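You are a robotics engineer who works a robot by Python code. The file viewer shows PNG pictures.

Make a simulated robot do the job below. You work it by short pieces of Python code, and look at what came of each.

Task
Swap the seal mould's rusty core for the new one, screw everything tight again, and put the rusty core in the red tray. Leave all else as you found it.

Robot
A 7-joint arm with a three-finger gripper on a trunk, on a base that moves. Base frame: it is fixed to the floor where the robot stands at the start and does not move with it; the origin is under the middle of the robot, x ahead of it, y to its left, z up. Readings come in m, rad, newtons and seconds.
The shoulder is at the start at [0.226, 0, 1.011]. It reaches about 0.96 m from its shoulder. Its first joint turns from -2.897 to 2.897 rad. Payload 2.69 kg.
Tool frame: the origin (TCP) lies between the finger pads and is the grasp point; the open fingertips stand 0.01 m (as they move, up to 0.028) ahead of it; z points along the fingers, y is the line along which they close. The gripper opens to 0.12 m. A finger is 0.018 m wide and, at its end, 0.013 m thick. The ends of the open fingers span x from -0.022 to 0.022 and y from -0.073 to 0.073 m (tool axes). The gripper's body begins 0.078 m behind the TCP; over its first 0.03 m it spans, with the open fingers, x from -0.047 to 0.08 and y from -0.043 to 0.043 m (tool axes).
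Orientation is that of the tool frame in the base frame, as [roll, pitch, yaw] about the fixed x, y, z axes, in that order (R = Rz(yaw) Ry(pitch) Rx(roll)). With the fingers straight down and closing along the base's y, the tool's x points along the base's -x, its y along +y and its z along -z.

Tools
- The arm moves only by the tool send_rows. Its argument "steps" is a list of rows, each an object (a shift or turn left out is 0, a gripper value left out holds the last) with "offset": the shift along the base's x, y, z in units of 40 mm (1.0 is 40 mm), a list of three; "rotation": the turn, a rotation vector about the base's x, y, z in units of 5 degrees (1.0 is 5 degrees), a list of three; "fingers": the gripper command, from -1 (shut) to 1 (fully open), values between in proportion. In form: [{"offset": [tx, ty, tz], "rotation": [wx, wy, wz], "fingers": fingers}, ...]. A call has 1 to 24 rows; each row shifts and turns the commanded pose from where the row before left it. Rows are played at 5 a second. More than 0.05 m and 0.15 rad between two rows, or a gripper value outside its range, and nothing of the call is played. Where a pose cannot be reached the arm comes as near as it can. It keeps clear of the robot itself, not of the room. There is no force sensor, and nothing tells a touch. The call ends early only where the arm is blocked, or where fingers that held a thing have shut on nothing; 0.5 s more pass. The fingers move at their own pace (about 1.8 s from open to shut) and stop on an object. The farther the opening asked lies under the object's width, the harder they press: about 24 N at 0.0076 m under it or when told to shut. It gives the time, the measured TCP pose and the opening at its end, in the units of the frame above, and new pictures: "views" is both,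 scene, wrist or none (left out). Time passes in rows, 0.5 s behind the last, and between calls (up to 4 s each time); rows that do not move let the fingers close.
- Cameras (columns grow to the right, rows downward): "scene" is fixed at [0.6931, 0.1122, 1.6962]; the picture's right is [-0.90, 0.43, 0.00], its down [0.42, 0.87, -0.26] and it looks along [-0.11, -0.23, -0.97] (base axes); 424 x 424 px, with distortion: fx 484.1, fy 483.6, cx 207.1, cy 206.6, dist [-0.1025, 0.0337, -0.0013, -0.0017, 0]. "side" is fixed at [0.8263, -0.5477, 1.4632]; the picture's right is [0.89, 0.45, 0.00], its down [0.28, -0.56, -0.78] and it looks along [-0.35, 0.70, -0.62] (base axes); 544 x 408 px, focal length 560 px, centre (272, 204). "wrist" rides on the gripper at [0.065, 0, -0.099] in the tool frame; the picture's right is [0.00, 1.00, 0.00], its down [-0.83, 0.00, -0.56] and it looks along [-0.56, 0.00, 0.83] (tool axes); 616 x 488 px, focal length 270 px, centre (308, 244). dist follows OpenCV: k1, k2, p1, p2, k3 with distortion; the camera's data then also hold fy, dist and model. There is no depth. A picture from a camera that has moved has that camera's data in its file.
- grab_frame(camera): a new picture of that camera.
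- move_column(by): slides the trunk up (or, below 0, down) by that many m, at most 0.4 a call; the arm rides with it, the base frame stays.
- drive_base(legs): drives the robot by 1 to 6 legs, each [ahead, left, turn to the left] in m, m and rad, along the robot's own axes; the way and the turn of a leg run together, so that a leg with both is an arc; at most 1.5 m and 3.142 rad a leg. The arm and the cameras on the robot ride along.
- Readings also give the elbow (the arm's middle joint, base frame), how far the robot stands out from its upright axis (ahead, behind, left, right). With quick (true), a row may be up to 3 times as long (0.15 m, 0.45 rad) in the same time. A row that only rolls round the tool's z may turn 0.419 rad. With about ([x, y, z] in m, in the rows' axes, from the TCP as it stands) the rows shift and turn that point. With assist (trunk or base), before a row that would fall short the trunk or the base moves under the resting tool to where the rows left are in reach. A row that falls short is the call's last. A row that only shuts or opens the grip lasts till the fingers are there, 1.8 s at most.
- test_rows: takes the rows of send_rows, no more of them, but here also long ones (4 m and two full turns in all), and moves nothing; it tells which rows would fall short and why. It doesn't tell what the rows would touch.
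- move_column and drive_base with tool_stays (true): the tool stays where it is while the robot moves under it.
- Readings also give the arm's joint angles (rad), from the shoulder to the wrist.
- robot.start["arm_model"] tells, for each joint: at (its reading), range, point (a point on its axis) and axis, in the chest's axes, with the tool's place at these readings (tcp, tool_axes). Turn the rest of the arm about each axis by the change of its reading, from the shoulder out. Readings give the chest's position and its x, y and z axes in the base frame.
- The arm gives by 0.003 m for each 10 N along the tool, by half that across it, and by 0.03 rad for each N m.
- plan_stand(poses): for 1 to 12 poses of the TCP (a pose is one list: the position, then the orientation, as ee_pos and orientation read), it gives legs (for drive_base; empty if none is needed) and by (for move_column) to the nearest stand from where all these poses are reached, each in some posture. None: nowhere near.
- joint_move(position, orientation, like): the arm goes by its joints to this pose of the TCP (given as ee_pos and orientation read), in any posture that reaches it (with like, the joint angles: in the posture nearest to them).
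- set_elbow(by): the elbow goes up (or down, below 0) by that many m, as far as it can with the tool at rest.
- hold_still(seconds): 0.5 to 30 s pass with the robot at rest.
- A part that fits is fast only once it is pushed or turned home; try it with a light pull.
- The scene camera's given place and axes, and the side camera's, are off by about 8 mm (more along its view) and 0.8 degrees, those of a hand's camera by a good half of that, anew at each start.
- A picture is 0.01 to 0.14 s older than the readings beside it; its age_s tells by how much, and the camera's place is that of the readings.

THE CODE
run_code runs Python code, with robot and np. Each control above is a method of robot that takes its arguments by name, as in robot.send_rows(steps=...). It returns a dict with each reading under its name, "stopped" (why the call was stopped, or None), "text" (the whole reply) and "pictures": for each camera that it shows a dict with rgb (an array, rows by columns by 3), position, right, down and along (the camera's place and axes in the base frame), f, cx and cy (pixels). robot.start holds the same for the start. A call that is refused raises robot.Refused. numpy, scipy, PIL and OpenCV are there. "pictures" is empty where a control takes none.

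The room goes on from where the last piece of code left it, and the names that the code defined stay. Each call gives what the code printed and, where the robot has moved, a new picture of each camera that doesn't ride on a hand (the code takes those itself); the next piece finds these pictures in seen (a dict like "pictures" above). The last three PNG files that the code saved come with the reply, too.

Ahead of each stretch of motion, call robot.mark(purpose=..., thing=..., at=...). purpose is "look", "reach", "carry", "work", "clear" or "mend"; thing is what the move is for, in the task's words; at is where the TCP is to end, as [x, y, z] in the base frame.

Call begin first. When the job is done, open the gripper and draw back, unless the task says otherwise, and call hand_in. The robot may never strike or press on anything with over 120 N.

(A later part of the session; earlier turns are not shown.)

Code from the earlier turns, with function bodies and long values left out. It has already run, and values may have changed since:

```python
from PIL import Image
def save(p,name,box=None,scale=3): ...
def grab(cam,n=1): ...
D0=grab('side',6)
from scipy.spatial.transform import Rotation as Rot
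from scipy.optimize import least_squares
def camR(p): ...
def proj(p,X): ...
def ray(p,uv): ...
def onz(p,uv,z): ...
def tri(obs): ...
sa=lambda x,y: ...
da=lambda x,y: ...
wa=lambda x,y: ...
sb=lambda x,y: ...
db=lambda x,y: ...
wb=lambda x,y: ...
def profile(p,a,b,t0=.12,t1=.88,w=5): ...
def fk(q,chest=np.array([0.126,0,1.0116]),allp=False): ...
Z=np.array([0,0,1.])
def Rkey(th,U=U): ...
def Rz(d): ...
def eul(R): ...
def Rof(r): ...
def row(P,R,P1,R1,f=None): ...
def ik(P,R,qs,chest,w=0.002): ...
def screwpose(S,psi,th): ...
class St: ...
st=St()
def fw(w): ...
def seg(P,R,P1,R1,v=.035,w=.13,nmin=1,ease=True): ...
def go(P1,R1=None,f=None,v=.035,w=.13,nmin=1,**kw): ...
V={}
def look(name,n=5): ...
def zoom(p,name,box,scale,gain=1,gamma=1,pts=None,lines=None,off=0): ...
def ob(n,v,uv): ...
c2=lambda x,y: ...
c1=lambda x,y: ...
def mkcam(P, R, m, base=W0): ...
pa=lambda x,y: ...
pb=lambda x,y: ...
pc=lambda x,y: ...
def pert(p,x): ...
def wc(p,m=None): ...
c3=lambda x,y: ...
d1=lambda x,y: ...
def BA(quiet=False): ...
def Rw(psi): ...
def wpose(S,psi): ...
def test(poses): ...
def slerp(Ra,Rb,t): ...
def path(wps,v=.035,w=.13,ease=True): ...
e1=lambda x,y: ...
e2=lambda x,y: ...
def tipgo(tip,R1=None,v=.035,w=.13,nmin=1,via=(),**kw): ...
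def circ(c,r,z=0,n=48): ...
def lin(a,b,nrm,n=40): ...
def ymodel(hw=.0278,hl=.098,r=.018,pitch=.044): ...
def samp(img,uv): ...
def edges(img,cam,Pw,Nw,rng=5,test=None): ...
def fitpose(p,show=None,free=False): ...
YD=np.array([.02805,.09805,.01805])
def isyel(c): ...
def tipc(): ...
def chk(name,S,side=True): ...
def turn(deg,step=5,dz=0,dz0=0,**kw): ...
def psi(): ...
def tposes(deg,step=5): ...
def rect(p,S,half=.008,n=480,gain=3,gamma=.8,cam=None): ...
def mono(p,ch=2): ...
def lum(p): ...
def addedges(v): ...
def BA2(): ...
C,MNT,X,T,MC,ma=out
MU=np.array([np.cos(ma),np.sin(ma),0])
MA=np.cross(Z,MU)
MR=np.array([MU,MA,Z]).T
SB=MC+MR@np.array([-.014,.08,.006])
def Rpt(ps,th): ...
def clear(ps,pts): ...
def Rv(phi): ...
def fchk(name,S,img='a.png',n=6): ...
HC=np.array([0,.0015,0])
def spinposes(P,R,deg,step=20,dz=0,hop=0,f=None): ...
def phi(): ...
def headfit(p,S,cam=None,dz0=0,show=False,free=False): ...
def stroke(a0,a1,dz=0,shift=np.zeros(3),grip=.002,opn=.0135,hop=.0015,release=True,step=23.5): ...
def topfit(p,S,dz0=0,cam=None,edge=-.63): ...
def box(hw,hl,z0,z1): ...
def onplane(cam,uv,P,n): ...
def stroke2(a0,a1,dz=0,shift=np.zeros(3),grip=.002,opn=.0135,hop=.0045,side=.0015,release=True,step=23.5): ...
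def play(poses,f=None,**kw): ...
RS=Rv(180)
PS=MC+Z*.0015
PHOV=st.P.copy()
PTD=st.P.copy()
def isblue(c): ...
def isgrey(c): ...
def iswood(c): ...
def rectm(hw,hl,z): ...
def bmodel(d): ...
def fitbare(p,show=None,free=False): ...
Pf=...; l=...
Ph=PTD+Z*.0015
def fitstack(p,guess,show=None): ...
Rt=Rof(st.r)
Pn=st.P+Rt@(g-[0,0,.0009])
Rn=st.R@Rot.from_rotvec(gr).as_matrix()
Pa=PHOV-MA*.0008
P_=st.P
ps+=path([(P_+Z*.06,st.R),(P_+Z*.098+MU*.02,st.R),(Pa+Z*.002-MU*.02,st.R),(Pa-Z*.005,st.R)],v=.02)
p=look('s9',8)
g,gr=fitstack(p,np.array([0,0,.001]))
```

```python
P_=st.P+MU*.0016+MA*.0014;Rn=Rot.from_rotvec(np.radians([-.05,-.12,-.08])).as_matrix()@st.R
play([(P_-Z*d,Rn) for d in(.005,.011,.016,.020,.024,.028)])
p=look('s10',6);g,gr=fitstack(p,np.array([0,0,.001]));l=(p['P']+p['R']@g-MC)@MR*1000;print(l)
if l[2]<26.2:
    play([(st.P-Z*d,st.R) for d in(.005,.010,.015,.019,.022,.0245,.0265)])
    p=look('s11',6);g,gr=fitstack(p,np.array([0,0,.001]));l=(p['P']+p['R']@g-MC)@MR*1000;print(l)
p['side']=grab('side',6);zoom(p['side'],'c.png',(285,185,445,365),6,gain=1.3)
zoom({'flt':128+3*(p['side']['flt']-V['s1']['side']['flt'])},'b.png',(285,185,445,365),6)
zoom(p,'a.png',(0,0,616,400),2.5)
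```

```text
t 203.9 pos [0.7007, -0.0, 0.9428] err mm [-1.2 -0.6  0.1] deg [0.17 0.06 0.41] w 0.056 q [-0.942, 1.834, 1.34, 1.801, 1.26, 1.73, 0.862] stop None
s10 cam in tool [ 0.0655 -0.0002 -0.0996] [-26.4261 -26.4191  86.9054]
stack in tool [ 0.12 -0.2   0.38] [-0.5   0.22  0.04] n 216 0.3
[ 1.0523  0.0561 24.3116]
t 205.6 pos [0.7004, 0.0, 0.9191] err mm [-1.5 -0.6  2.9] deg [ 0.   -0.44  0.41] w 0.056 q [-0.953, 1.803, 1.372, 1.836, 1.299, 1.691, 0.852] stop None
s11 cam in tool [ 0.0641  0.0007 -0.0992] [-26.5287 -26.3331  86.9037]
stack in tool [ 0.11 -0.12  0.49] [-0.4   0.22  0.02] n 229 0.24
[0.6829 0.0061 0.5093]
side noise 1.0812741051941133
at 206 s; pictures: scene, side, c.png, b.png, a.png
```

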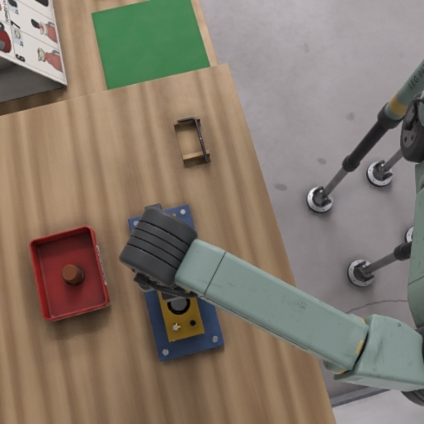

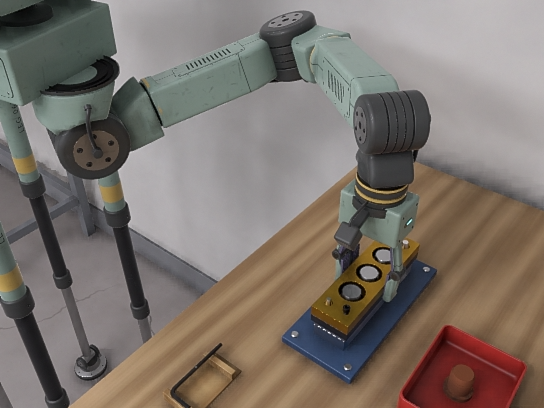

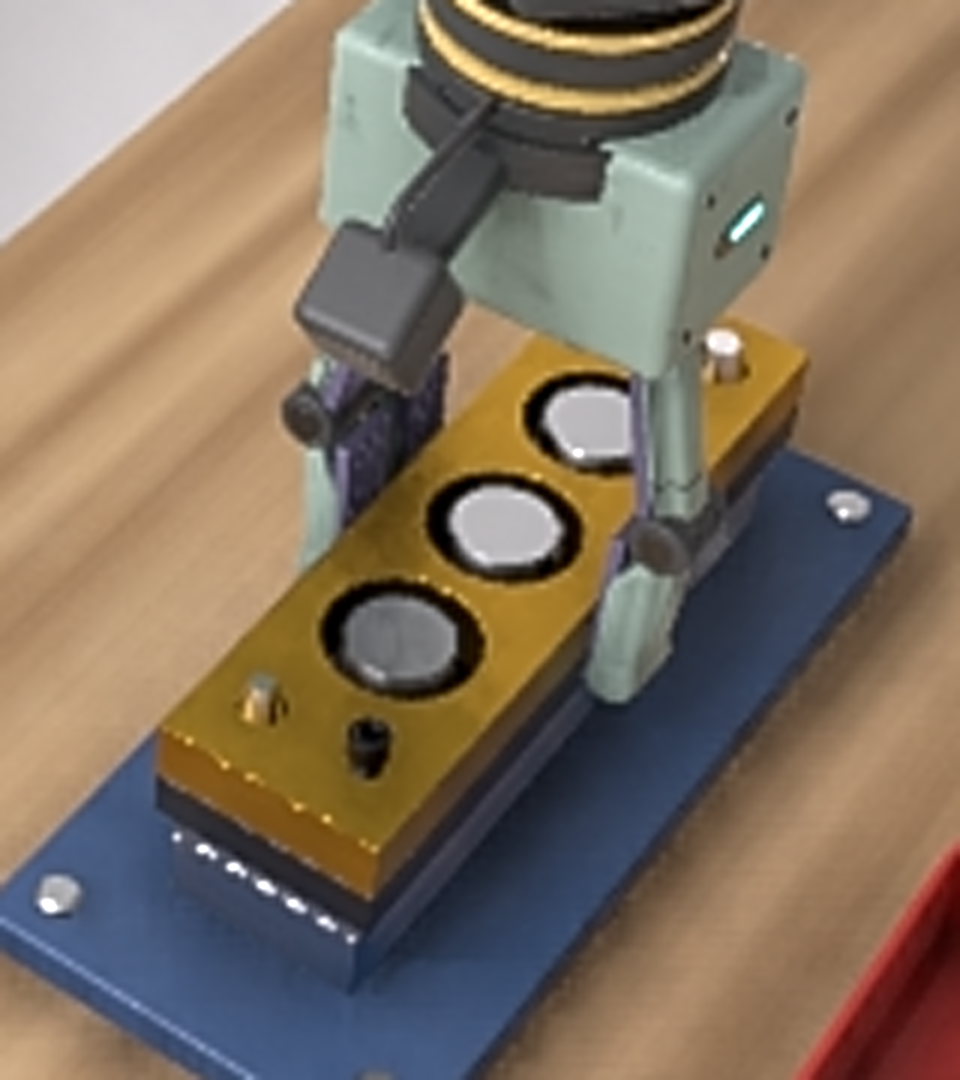

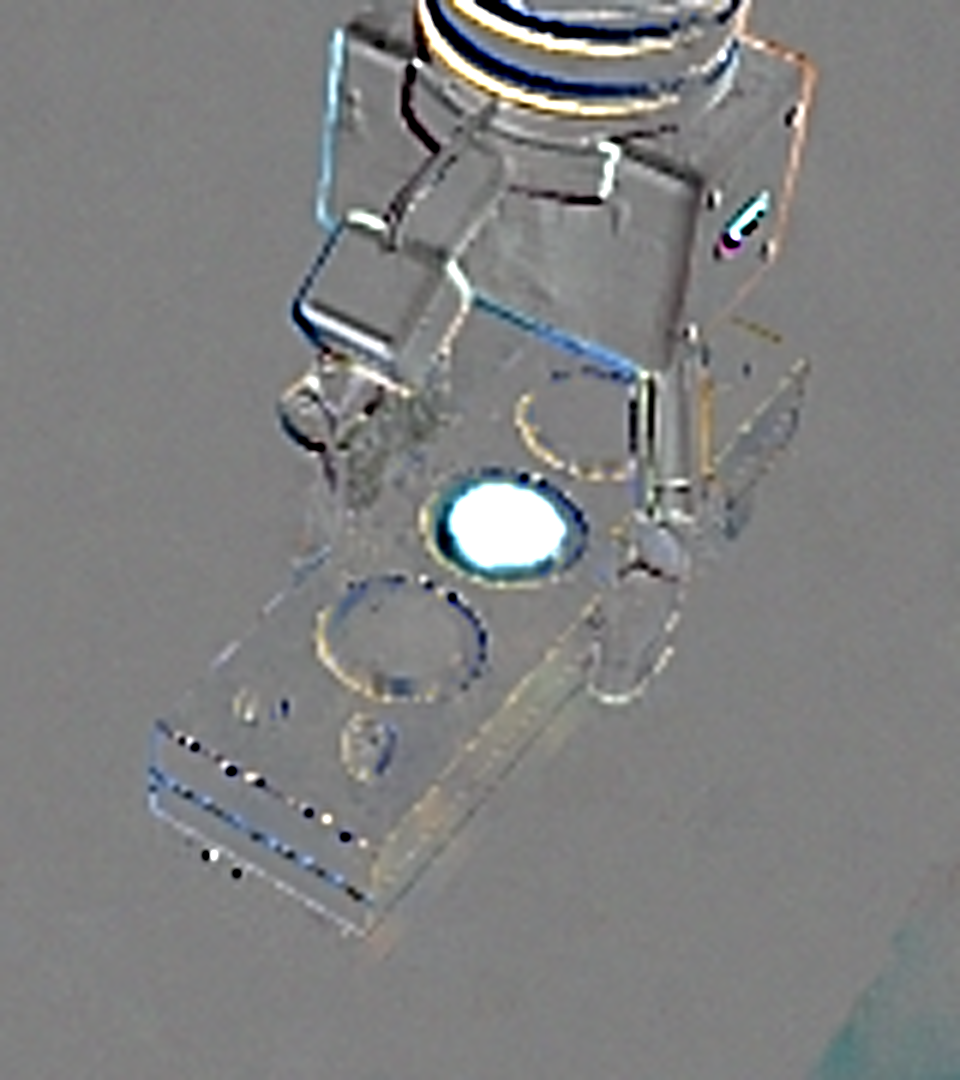

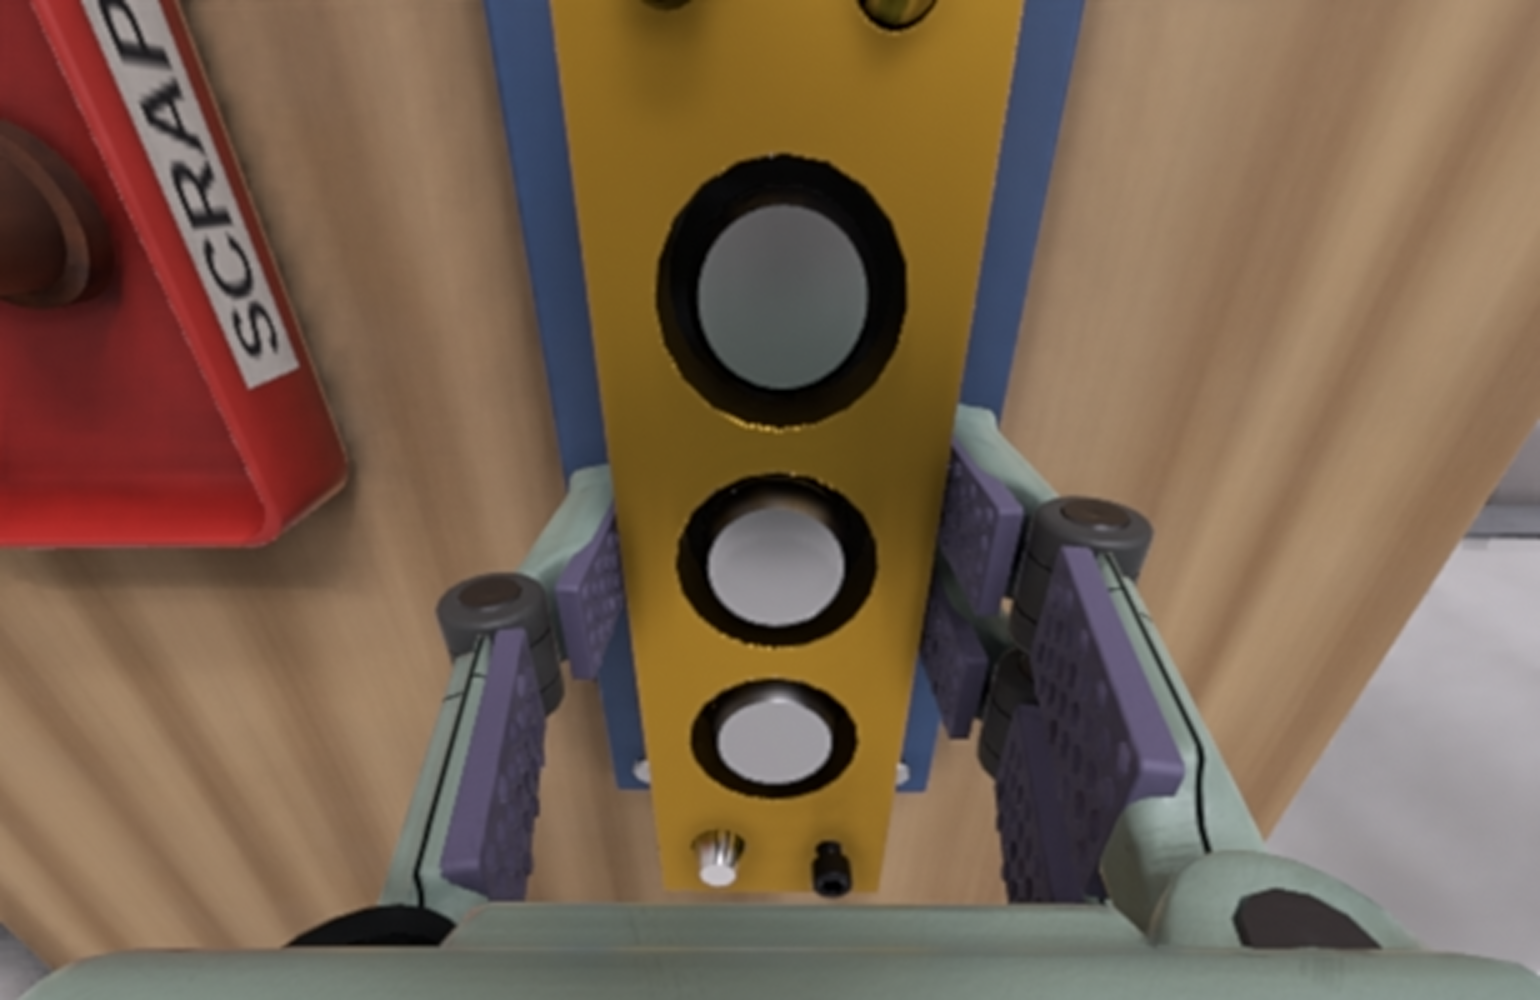

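```python
def sidefit(q,cam=None):
    cam=cam or C['side'];Pm,Nm=ymodel(*YD);x=np.zeros(4)
    mod=lambda x:MC+(Pm@Rz(np.degrees(x[2])).T+[x[0],x[1],0])@MR.T
    for it in range(2):
        ok,e,n=edges(q['flt'],cam,mod(x),Nm@MR.T,2.5)
        x=least_squares(lambda x:((proj(cam,mod(x)[ok])-e[ok])*n[ok]).sum(1)/.3+x[3]*1000*(np.arange(len(Pm))<144)[ok],x,x_scale=1e-3,loss='soft_l1').x
    return np.r_[x[:2]*1000,np.degrees(x[2]),ok.sum()]
for nm,q in(('start',D0),('s1',V['s1']['side']),('s2',V['s2']['side']),('now',V['s11']['side'])):print(nm,sidefit(q))
def corefit(p,k,z=0):
    x=np.array([0,0,.012])
    for it in range(3):
        m=lambda x:circ((x[0],k*.044+x[1]),x[2],z)
        ok,e,n=edges(p['flt'],p['cam'],MC+m(x)[0]@MR.T,-m(x)[1]@MR.T,3,lambda i,o:i[...,2]>1.6*o[...,2])
        x=least_squares(lambda x:((proj(p['cam'],MC+m(x)[0][ok]@MR.T)-e[ok])*n[ok]).sum(1)/.3,x,x_scale=1e-3,loss='soft_l1').x
    return (x*1000).round(2)
for v in('s0','s1','s2','s11'):
    fitpose(V[v]);print(v,corefit(V[v],-1),corefit(V[v],1))
```

```text
start [  0.363   -0.2373  -0.0683 251.    ]
s1 [  0.3402  -0.2228  -0.0918 196.    ]
s2 [  0.6417  -0.0713  -0.0482 194.    ]
now [  0.487    0.3822  -0.0531 182.    ]
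fit n 238 rms px 0.2 dP mm [-0.67 -1.31 -0.27] dR deg [ 0.15 -0.   -0.07] dims [ 0.   -0.   -0.02]
s0 [ 0.    0.23 12.31] [-0.08  0.73 12.54]
fit n 226 rms px 0.21 dP mm [-0.14  0.58 -1.2 ] dR deg [ 0.15 -0.03 -0.06] dims [-0.02 -0.    0.02]
s1 [ 0.02  0.24 12.27] [-0.04  0.88 12.48]
fit n 227 rms px 0.22 dP mm [-0.5   0.87 -1.61] dR deg [ 0.06 -0.02 -0.04] dims [-0.03 -0.    0.02]
s2 [-0.46  0.41 12.22] [-0.53  0.65 12.44]
fit n 229 rms px 0.23 dP mm [-0.68  0.14 -0.53] dR deg [ 0.05 -0.03 -0.13] dims [-0.03 -0.    0.01]
s11 [-0.16 -0.26 12.25] [-0.22  0.38 12.47]
at 206 s; pictures: none, as the robot has not moved
```

```python
P_=st.P-MA*.0006-MU*.0006
play([(st.P-MU*.0004-MA*.0003+Z*.0025,st.R),(P_+Z*.0025,st.R),(P_+Z*.0025,st.R),(P_,st.R)])
p=look('s12',6);fitpose(p);print(corefit(p,-1),corefit(p,1));p['side']=grab('side',6);print(sidefit(p['side'])-sidefit(V['s1']['side']))
```

```text
t 206.6 pos [0.7, -0.0005, 0.9192] err mm [-1.2 -0.6  3. ] deg [-0.12 -0.18  0.41] w 0.056 q [-0.949, 1.805, 1.374, 1.834, 1.295, 1.695, 0.85] stop None
s12 cam in tool [ 0.0655  0.0007 -0.0987] [-26.5946 -26.3771  86.855 ]
fit n 228 rms px 0.24 dP mm [-0.26  0.61 -0.58] dR deg [ 0.2  -0.09 -0.12] dims [-0.02 -0.    0.01]
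[ 0.06  0.28 12.24] [ 0.08  0.79 12.46]
side noise 1.0824416995238009
[-0.1551  0.111   0.0551 -9.    ]
at 207 s; pictures: scene, side
```

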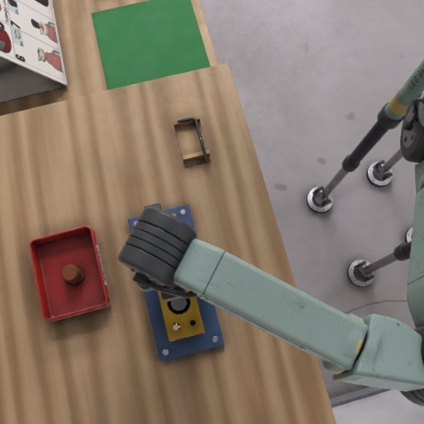

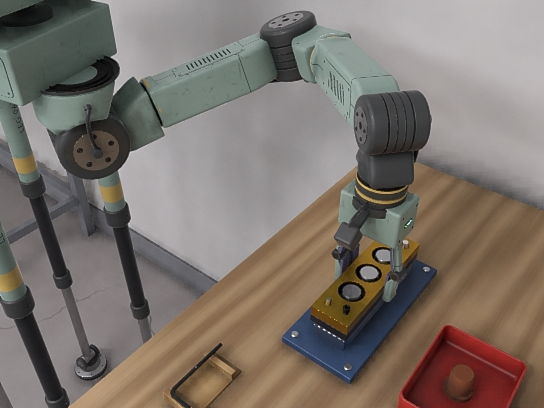

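```python
robot.mark(purpose='clear',thing="mould's two plates",at=list(st.P+Z*.04))
play([(st.P,st.R,fw(.068))])
bias=np.array([-.0012,-.0003,.0002])
st.R=Rz(.25)@st.R
R1=Rv(258);PB=np.r_[SB[:2],MC[2]+.0303]-R1@HC
robot.mark(purpose='reach',thing='second screw',at=list(PB))
ps=[(st.P+Z*.012,st.R,None),(st.P+Z*.035,st.R,None)]
P_=st.P;st.P=ps[-1][0]
ps+=[(P,R,fw(.017) if i>0 else None) for i,(P,R) in enumerate(path([(P_+Z*.052+MA*.012,Rv(195)),(PB+Z*.022-MA*.006,Rv(250)),(PB+Z*.011-bias,R1)],v=.02,w=.14))];st.P=P_
play(ps)
p=fchk('gb0',SB,'a.png',8);print(topfit(p,SB,.005))
p['side']=grab('side',6);zoom(p['side'],'c.png',(285,185,445,365),6,gain=1.3);print(sidefit(p['side'])-sidefit(V['s1']['side']))
```

```text
t 208.2 pos [0.7005, 0.0003, 0.9162] err mm [-0.7  0.2 -0. ] deg [-0.12 -0.18  0.41] w 0.0676 q [-0.949, 1.801, 1.379, 1.834, 1.302, 1.689, 0.853] stop None
t 211.2 pos [0.7029, 0.0836, 0.9605] err mm [-1.4  0.8  1.3] deg [ 0.11 -0.11  0.02] w 0.0164 q [-1.114, 1.955, 1.407, 1.74, 1.166, 1.656, -0.264] stop None
gb0 cam in tool [ 0.0642 -0.0011 -0.099 ] [-26.5521 -26.3664  86.7378]
fit n 166 rms px 0.16 dP mm [ 0.46  0.45 -0.93] dR deg [0.01 0.04 0.01] dims [-0.    0.01  0.  ]
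screw in tool [ 0.34  3.08 35.46] rot [ 0.13 -0.07  0.03] act-cmd [-0.92  1.21  0.36]
(4.33, -0.26, 35)
side noise 1.0812550638458802
[-0.2528 -0.1123  0.0765 37.    ]
at 211 s; pictures: scene, side, a.png, c.png
```

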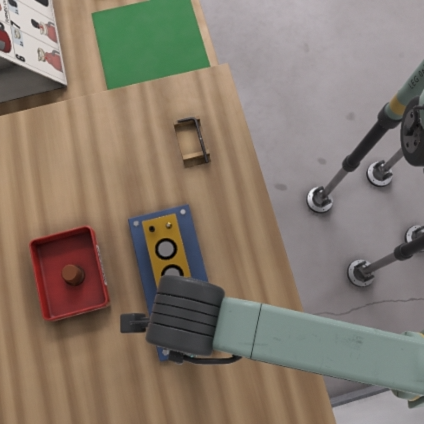

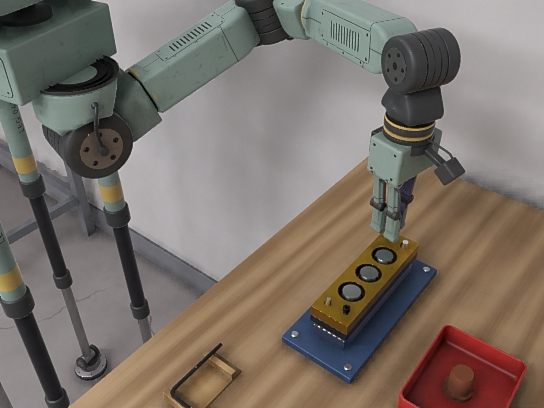

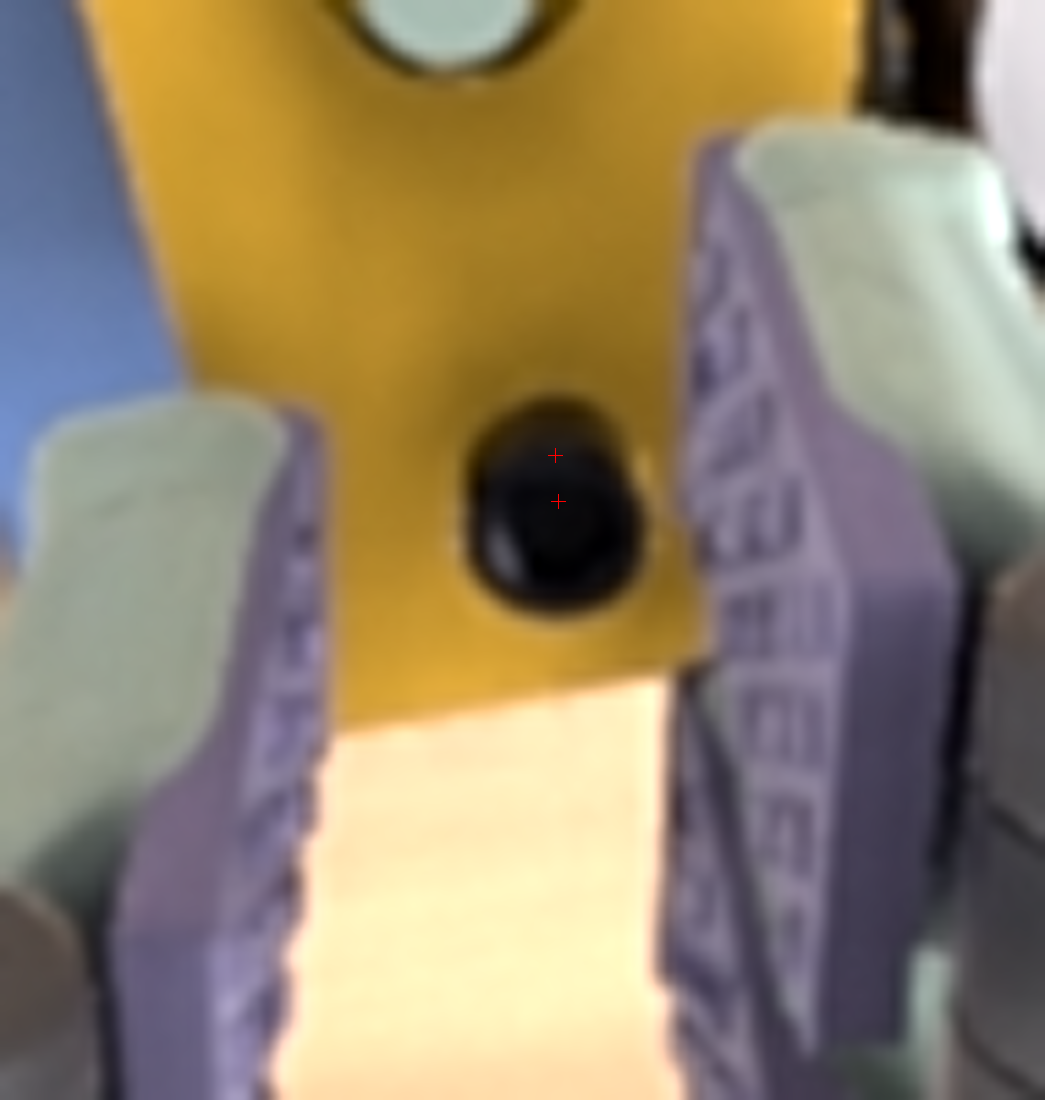

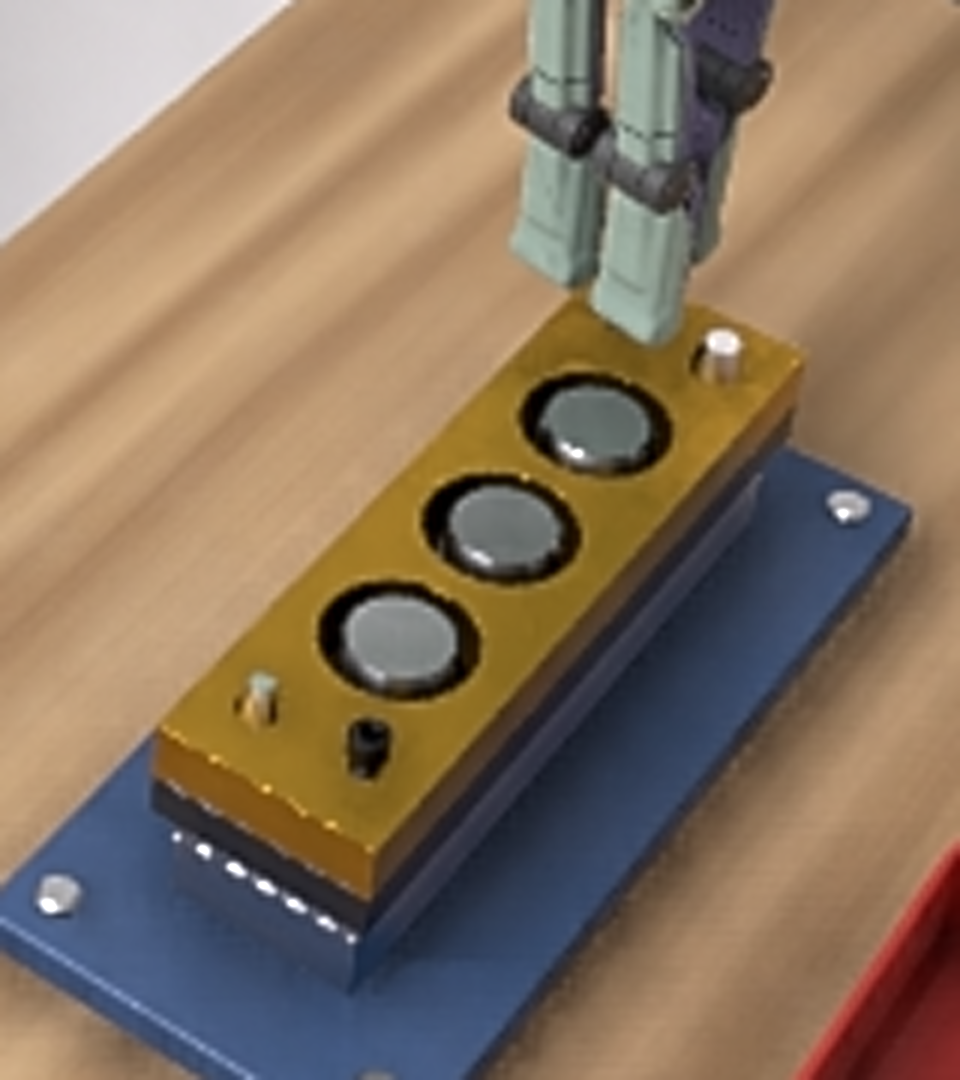

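```python
import inspect
print(st.P, phi(), st.r['text'])
```

```text
[0.7043 0.0828 0.9592] -102.00000000000003 time_s: 211.2
ee_pos: [0.7029, 0.0836, 0.9605]
orientation: [-3.139, -0.001, -0.415]
width: 0.0164
joint angles: [-1.114, 1.955, 1.407, 1.74, 1.166, 1.656, -0.264]
elbow: [0.4045, 0.2829, 1.1532]
joints allow a turn about the tool's z of: [3.316, -2.793]
trunk travel left (down, up): [-0.588, 0.025]
robot x, y, heading: [0.0015, -0.003, -0.001]
stands out: [0.787, 0.306, 0.358, 0.306]
chest position: [0.1267, 0.0, 1.011]
chest axes: [[1.0, 0.0, -0.0001], [0.0, 1.0, -0.0001], [0.0001, 0.0001, 1.0]]
at 211 s; pictures: none, as the robot has not moved
```

```python
Pn=st.P+st.R@np.array([.0003,.0016,.0112])
robot.mark(purpose='work',thing='second screw',at=Pn.tolist())
ps=[((st.P+Pn)/2,st.R,None),(Pn,st.R,None),(Pn,st.R,None)]
r=play(ps);print(r['stopped'])
p=fchk('gb1',SB,'b.png');print(topfit(p,SB,.0045))
```

```text
t 212.0 pos [0.7025, 0.0811, 0.9479] err mm [-1.4 -0.1 -0.1] deg [ 0.11 -0.11 -0.1 ] w 0.0164 q [-1.112, 1.943, 1.422, 1.761, 1.182, 1.639, -0.272] stop None
None
gb1 cam in tool [ 0.0647 -0.0006 -0.0996] [-26.508  -26.4287  86.8016]
fit n 156 rms px 0.18 dP mm [ 0.34  0.48 -0.02] dR deg [ 0.01  0.03 -0.04] dims [-0.01  0.01  0.01]
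screw in tool [-0.18  0.59 23.78] rot [ 0.13 -0.08 -0.13] act-cmd [-1.04  0.34 -0.12]
(4.28, -0.31, 35)
at 212 s; pictures: scene, side, b.png
```

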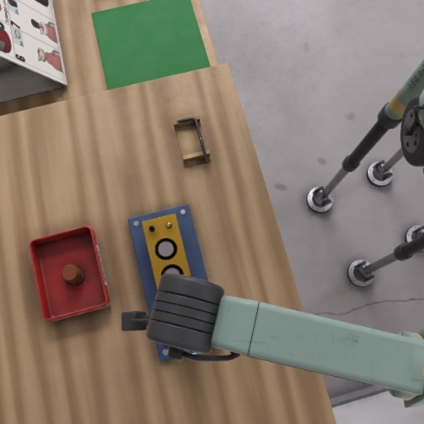

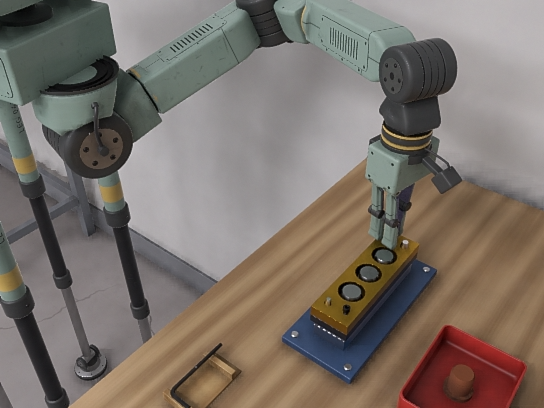

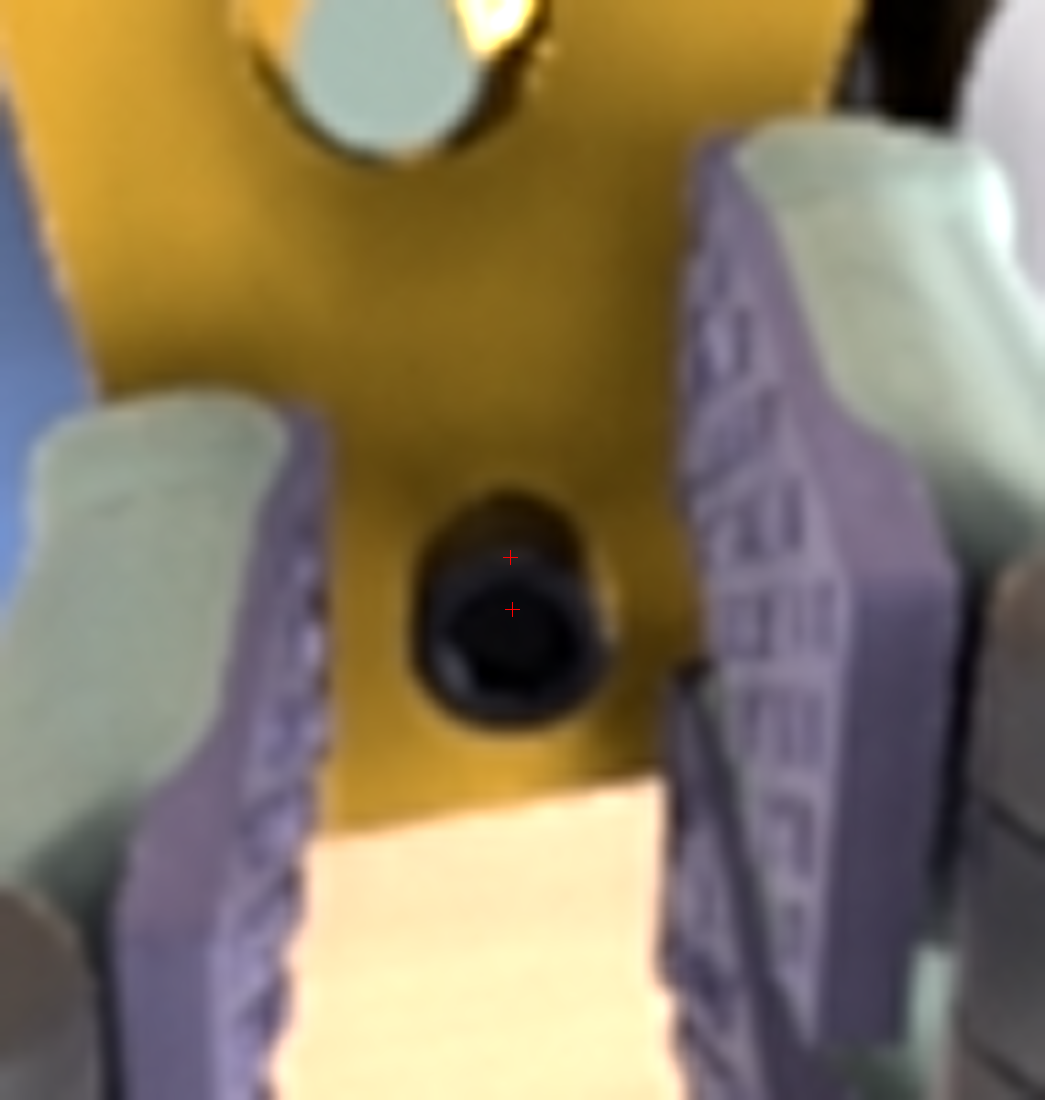

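```python
r=stroke2(258,102,dz=-.001,shift=st.R@np.array([-.0002,-.0008,0]));print(r['stopped'])
p=fchk('gb2',SB,'b.png');print(topfit(p,SB,.0045))
```

```text
t 215.0 pos [0.7028, 0.0802, 0.9471] err mm [-0.6  1.1  0.1] deg [-0.21 -0.23 -0.41] w 0.013 q [-1.094, 1.843, 1.347, 1.766, 1.257, 1.723, 2.417] stop None
None
gb2 cam in tool [ 0.0648 -0.0018 -0.1006] [-26.4487 -26.3486  86.8369]
fit n 186 rms px 0.17 dP mm [-0.43 -0.58  0.49] dR deg [-0.02 -0.03 -0.04] dims [ 0.02 -0.   -0.01]
screw in tool [ 0.01  1.64 23.48] rot [-0.23 -0.26 -0.46] act-cmd [-1.01  0.48  0.59]
(5.36, 0.32, 25)
at 215 s; pictures: scene, side, b.png
```

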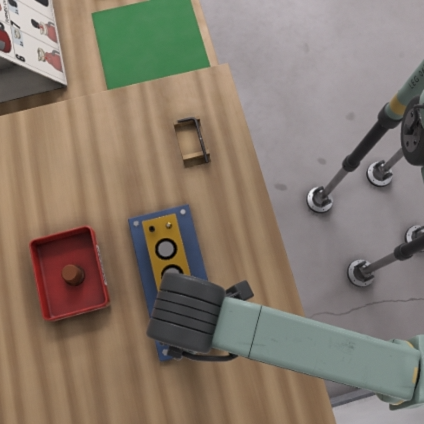

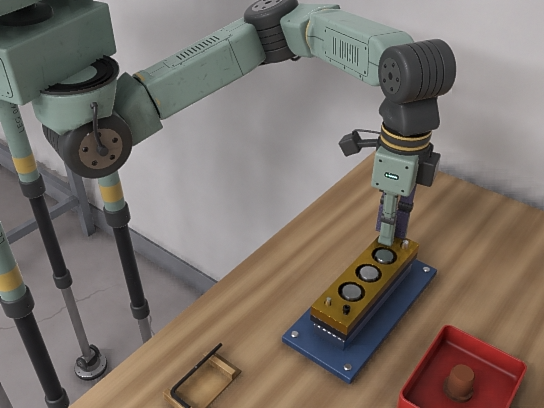

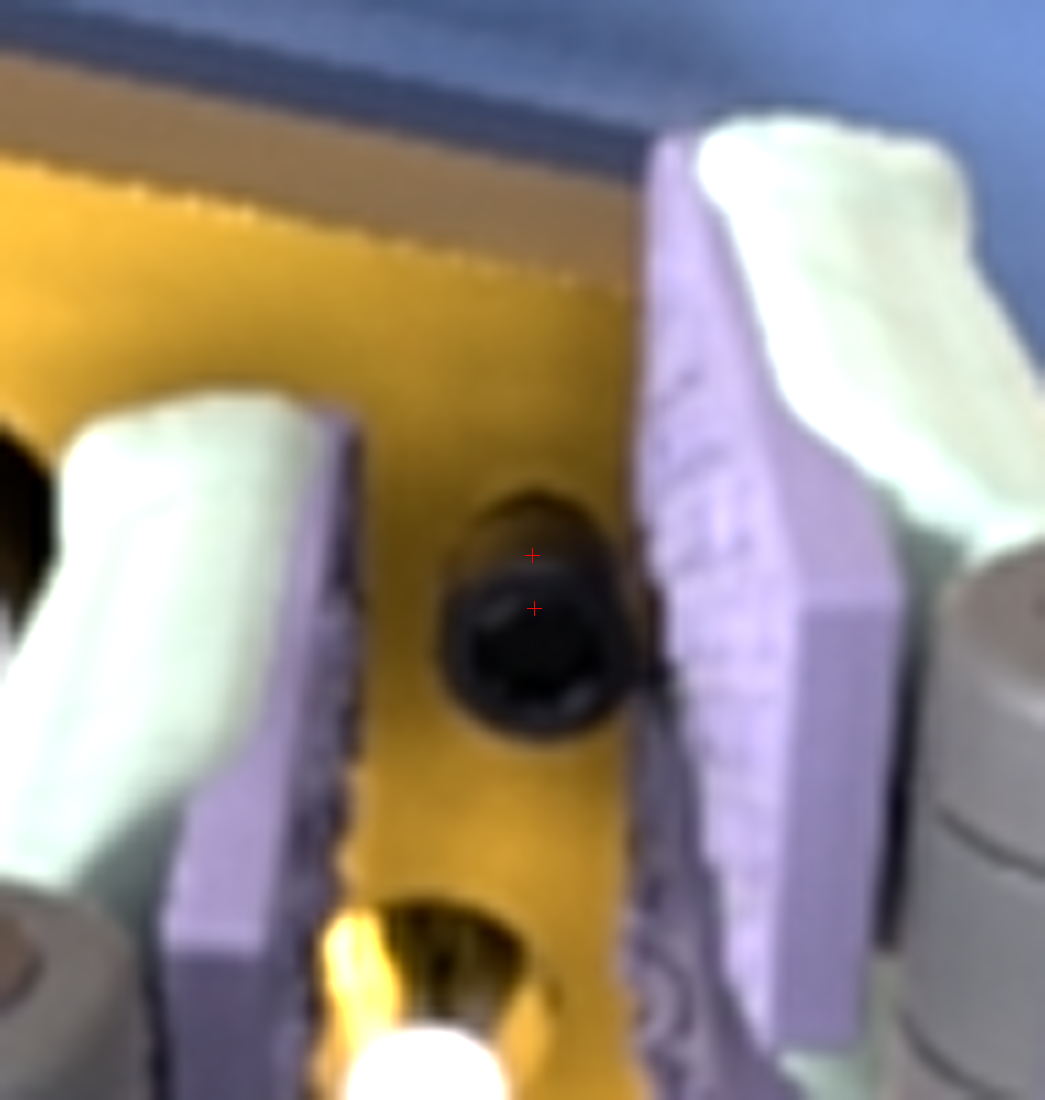

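```python
hist=[]
for k in range(2):
    r=stroke2(258,102,dz=-.0006,shift=np.array([0,0,.0004]));
    p=fchk('gb%d'%(3+k),SB,'b.png');t=topfit(p,SB,.0045);print(t);hist.append(t)
    if r['stopped'] or t[0]>5.2:break
```

```text
t 219.6 pos [0.703, 0.0803, 0.947] err mm [-0.4  1.2  0.2] deg [-0.09 -0.23 -0.53] w 0.013 q [-1.089, 1.827, 1.337, 1.765, 1.271, 1.74, 2.414] stop None
gb3 cam in tool [ 0.0668 -0.001  -0.101 ] [-26.4279 -26.3384  86.8842]
fit n 186 rms px 0.19 dP mm [-0.45 -0.74  0.39] dR deg [-0.01 -0.04 -0.  ] dims [ 0.02 -0.   -0.02]
screw in tool [ 0.2   1.66 23.28] rot [-0.11 -0.27 -0.53] act-cmd [-0.82  0.41  0.59]
(4.81, 0.18, 25)
t 224.2 pos [0.7023, 0.0799, 0.9464] err mm [-1.1  0.8 -0.2] deg [-0.09 -0.11 -0.18] w 0.013 q [-1.093, 1.84, 1.346, 1.766, 1.26, 1.726, 2.412] stop None
gb4 cam in tool [ 0.065  -0.0017 -0.0997] [-26.6103 -26.4576  86.8514]
fit n 184 rms px 0.17 dP mm [ 0.25 -0.84  0.23] dR deg [ 0.01 -0.11 -0.04] dims [ 0.    0.   -0.01]
screw in tool [ 0.17  2.15 22.52] rot [-0.08 -0.23 -0.22] act-cmd [-0.83 -0.09  0.02]
(4.45, 0.14, 24)
at 224 s; pictures: scene, side, b.png
```

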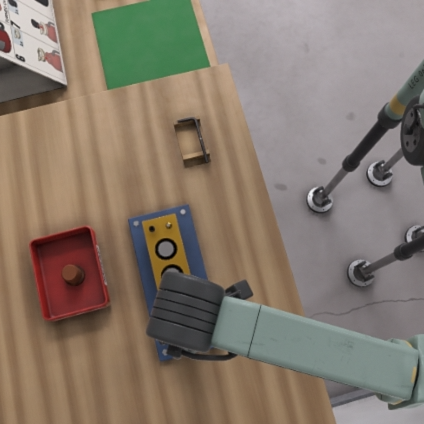

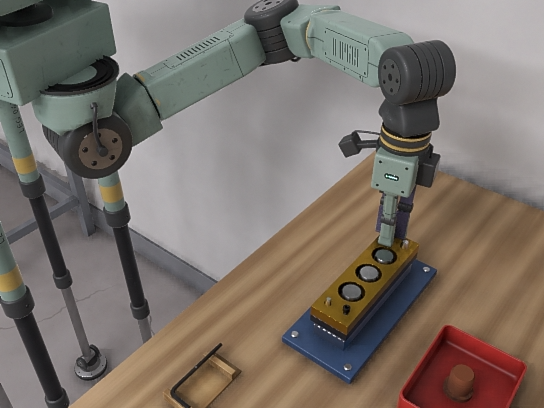

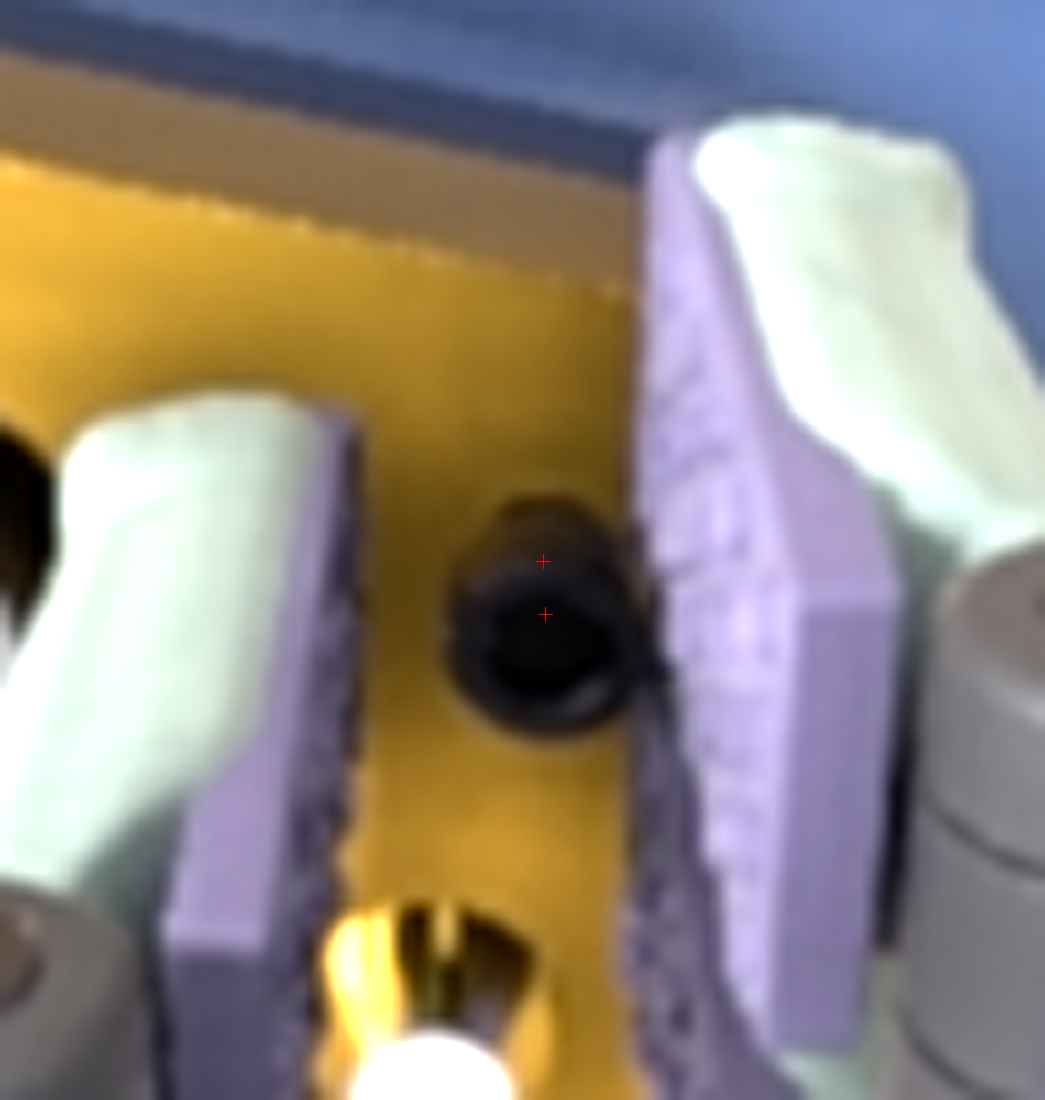

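```python
def recenter(p,S,zt=.0227,g=.5):
    Pf,Rf=fitpose(p);e=Rf.T@(S-Pf)-np.array([0,.0015,zt]);return np.clip(Rf@e*g,-.0007,.0007)
import io,contextlib
def quiet(f,*a,**k):
    b=io.StringIO()
    with contextlib.redirect_stdout(b): o=f(*a,**k)
    return o,b.getvalue()
nB=3
for k in range(7):
    sh,_=quiet(recenter,p,SB)
    r=stroke2(258,102,dz=-.0004,shift=sh+np.array([0,0,.0004]));nB+=1
    p,o=quiet(fchk,'gb%d'%(nB+1),SB,'b.png');t=topfit(p,SB,hist[-1][0]/1000-.0004);print(nB,o.splitlines()[-1],t);hist.append(t)
    if r['stopped'] or not(t[0]<hist[-3][0]-.3) or t[0]<1.2:break
```

```text
t 228.8 pos [0.7025, 0.0806, 0.9474] err mm [-0.8  1.2  0.7] deg [-0.38 -0.23 -0.  ] w 0.013 q [-1.089, 1.817, 1.328, 1.765, 1.276, 1.747, 2.405] stop None
4 screw in tool [ 0.14  0.93 22.95] rot [-0.38 -0.26  0.01] act-cmd [-0.77  0.95  0.36] (4.04, 0.16, 28)
t 233.4 pos [0.7019, 0.0781, 0.9458] err mm [-1.3 -1.  -0.8] deg [-0.15  0.06 -0.  ] w 0.013 q [-1.091, 1.841, 1.351, 1.765, 1.257, 1.726, 2.41] stop None
5 screw in tool [-0.33  2.99 22.46] rot [-0.15 -0.   -0.15] act-cmd [-1.03 -0.9  -0.03] (3.53, 0.08, 22)
t 238.1 pos [0.7034, 0.0803, 0.947] err mm [0.  0.5 0.3] deg [-0.26  0.11 -0.3 ] w 0.013 q [-1.089, 1.82, 1.335, 1.763, 1.272, 1.745, 2.414] stop None
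6 screw in tool [-0.03  0.3  22.6 ] rot [-0.22  0.05 -0.33] act-cmd [-0.91  1.12  0.  ] (3.36, 0.1, 35)
t 242.8 pos [0.7022, 0.0809, 0.9471] err mm [-1.2  1.7  0.3] deg [-0.32 -0.06  0.06] w 0.0126 q [-1.093, 1.84, 1.347, 1.763, 1.255, 1.726, 2.414] stop None
7 screw in tool [-0.1   1.17 23.01] rot [-0.3  -0.09  0.03] act-cmd [-1.03  0.88  0.31] (2.88, 0.26, 27)
t 247.6 pos [0.7021, 0.0808, 0.9473] err mm [-1.3  1.8  0.7] deg [-0.26 -0.17 -0.3 ] w 0.0126 q [-1.089, 1.824, 1.333, 1.765, 1.272, 1.742, 2.412] stop None
8 screw in tool [ 0.03  1.38 23.  ] rot [-0.21 -0.25 -0.33] act-cmd [-0.97  0.83  0.51] (2.56, 0.2, 27)
t 252.4 pos [0.7023, 0.0788, 0.9466] err mm [-1.1 -0.1  0.2] deg [-0.26 -0.17  0.06] w 0.0126 q [-1.091, 1.833, 1.342, 1.766, 1.264, 1.731, 2.407] stop None
9 screw in tool [-0.25  2.41 22.54] rot [-0.29 -0.2  -0.06] act-cmd [-1.23 -0.07  0.25] (1.95, 0.17, 24)
t 257.0 pos [0.7017, 0.0798, 0.9455] err mm [-1.8  0.4 -1. ] deg [ 0.03 -0.23 -0.35] w 0.0126 q [-1.089, 1.822, 1.332, 1.766, 1.274, 1.744, 2.41] stop None
10 screw in tool [-0.09  1.15 22.64] rot [-0.   -0.28 -0.35] act-cmd [-1.2   0.58  0.24] (1.71, 0.19, 28)
at 257 s; pictures: scene, side, b.png
```

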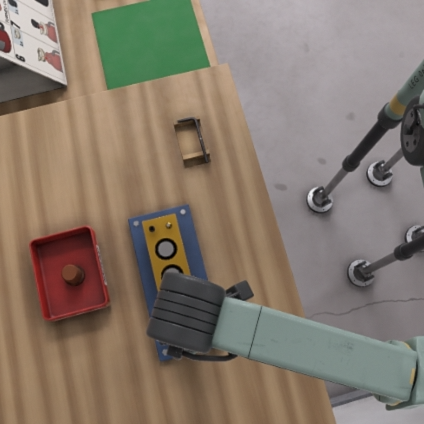

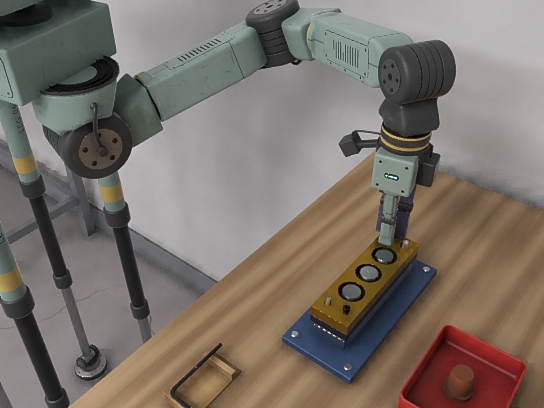

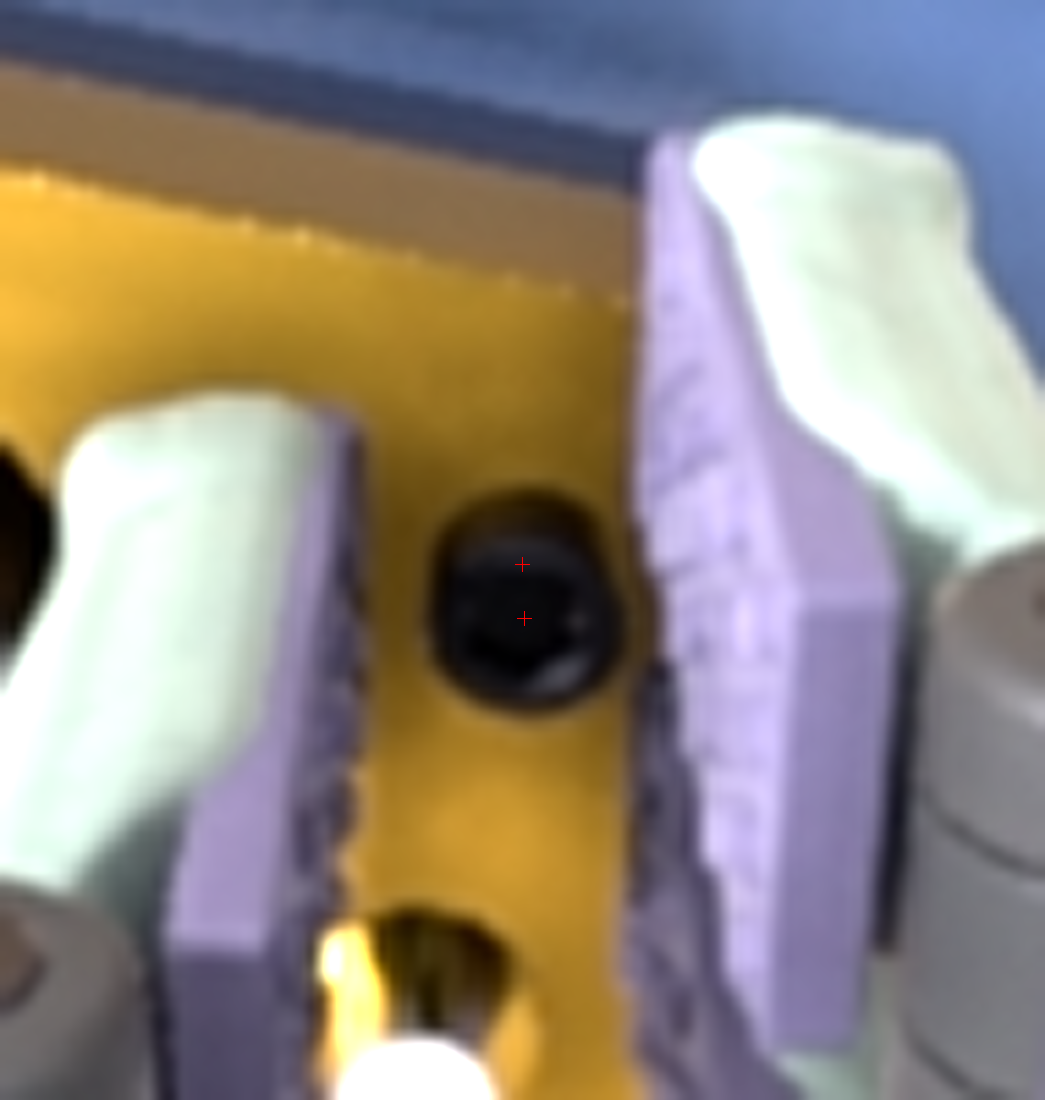

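```python
for k in range(4):
    sh,_=quiet(recenter,p,SB,g=.25)
    r=stroke2(258,102,dz=-.0004,shift=sh+np.array([0,0,.0004]));nB+=1
    p,o=quiet(fchk,'gb%d'%(nB+1),SB,'b.png');t=topfit(p,SB,hist[-1][0]/1000-.0004);print(nB,o.splitlines()[-1],t);hist.append(t)
    if r['stopped'] or not(t[0]<hist[-3][0]-.3) or t[0]<.3:break
print([k for k in V])
```

```text
t 261.6 pos [0.702, 0.0794, 0.9456] err mm [-1.5  0.1 -0.9] deg [-0.09 -0.17  0.06] w 0.0126 q [-1.093, 1.836, 1.346, 1.766, 1.264, 1.728, 2.409] stop None
11 screw in tool [ 0.17  1.61 22.67] rot [-0.08 -0.25 -0.05] act-cmd [-0.93  0.25  0.27] (1.26, 0.17, 26)
t 266.2 pos [0.7022, 0.0795, 0.946] err mm [-1.3  0.2 -0.5] deg [-0.21 -0.12 -0.12] w 0.0126 q [-1.089, 1.82, 1.333, 1.763, 1.272, 1.744, 2.409] stop None
12 screw in tool [ 0.31  1.55 23.15] rot [-0.25 -0.16 -0.1 ] act-cmd [-0.75  0.38  0.76] (0.95, 0.32, 27)
t 270.9 pos [0.701, 0.0801, 0.9499] err mm [-2.4  0.8  3.5] deg [-0.38 -0.34 -0.59] w 0.0136 q [-1.093, 1.827, 1.332, 1.766, 1.269, 1.74, 2.417] stop None
13 screw in tool [-0.38  0.91 25.  ] rot [-0.28 -0.43 -0.64] act-cmd [-1.48  1.05  2.7 ] (0.65, 0.12, 16)
t 275.6 pos [0.703, 0.0769, 0.9472] err mm [-0.5 -2.2  1.4] deg [-0.49 -0.29 -0.47] w 0.0136 q [-1.089, 1.824, 1.335, 1.768, 1.269, 1.735, 2.412] stop None
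14 screw in tool [ 0.16  4.25 23.2 ] rot [-0.49 -0.34 -0.59] act-cmd [-1.01 -2.02  1.54] (0.54, 0.12, 10)
['w0', 'w1', 'w2', 'w3', 'w4', 'w5', 'w6', 'w7', 'w8', 'w9', 'w10', 'w11', 'w12', 'w13_0', 'w13_1', 'w14', 'w15', 'w16', 'w17', 'w18', 'f1', 'f2', 'f3', 'f4', 'fa0', 'fa1', 'fa2', 'fa3', 'fa4', 'fa5', 'fa6', 'fa7', 'fa8', 'fa9', 'fa10', 'fa11', 'fa12', 'fa13', 'fa14', 'fa15', 'fa16', 'fb0', 'fb1', 'fb2', 'fb3', 'fb4', 'fb5', 'fb6', 'fb7', 'fb8', 'fb9', 'fb10', 'fb11', 'fb12', 'fb13', 'fb14', 's0', 's1', 's2', 's3', 's4', 's5', 's6', 'c0', 'c1', 'c2', 'c3', 'n0', 'n1', 'n2', 'n3', 'n4', 's7', 's8', 's9', 's10', 's11', 's12', 'gb0', 'gb1', 'gb2', 'gb3', 'gb4', 'gb5', 'gb6', 'gb7', 'gb8', 'gb9', 'gb10', 'gb11', 'gb12', 'gb13', 'gb14', 'gb15']
at 276 s; pictures: scene, side, b.png
```

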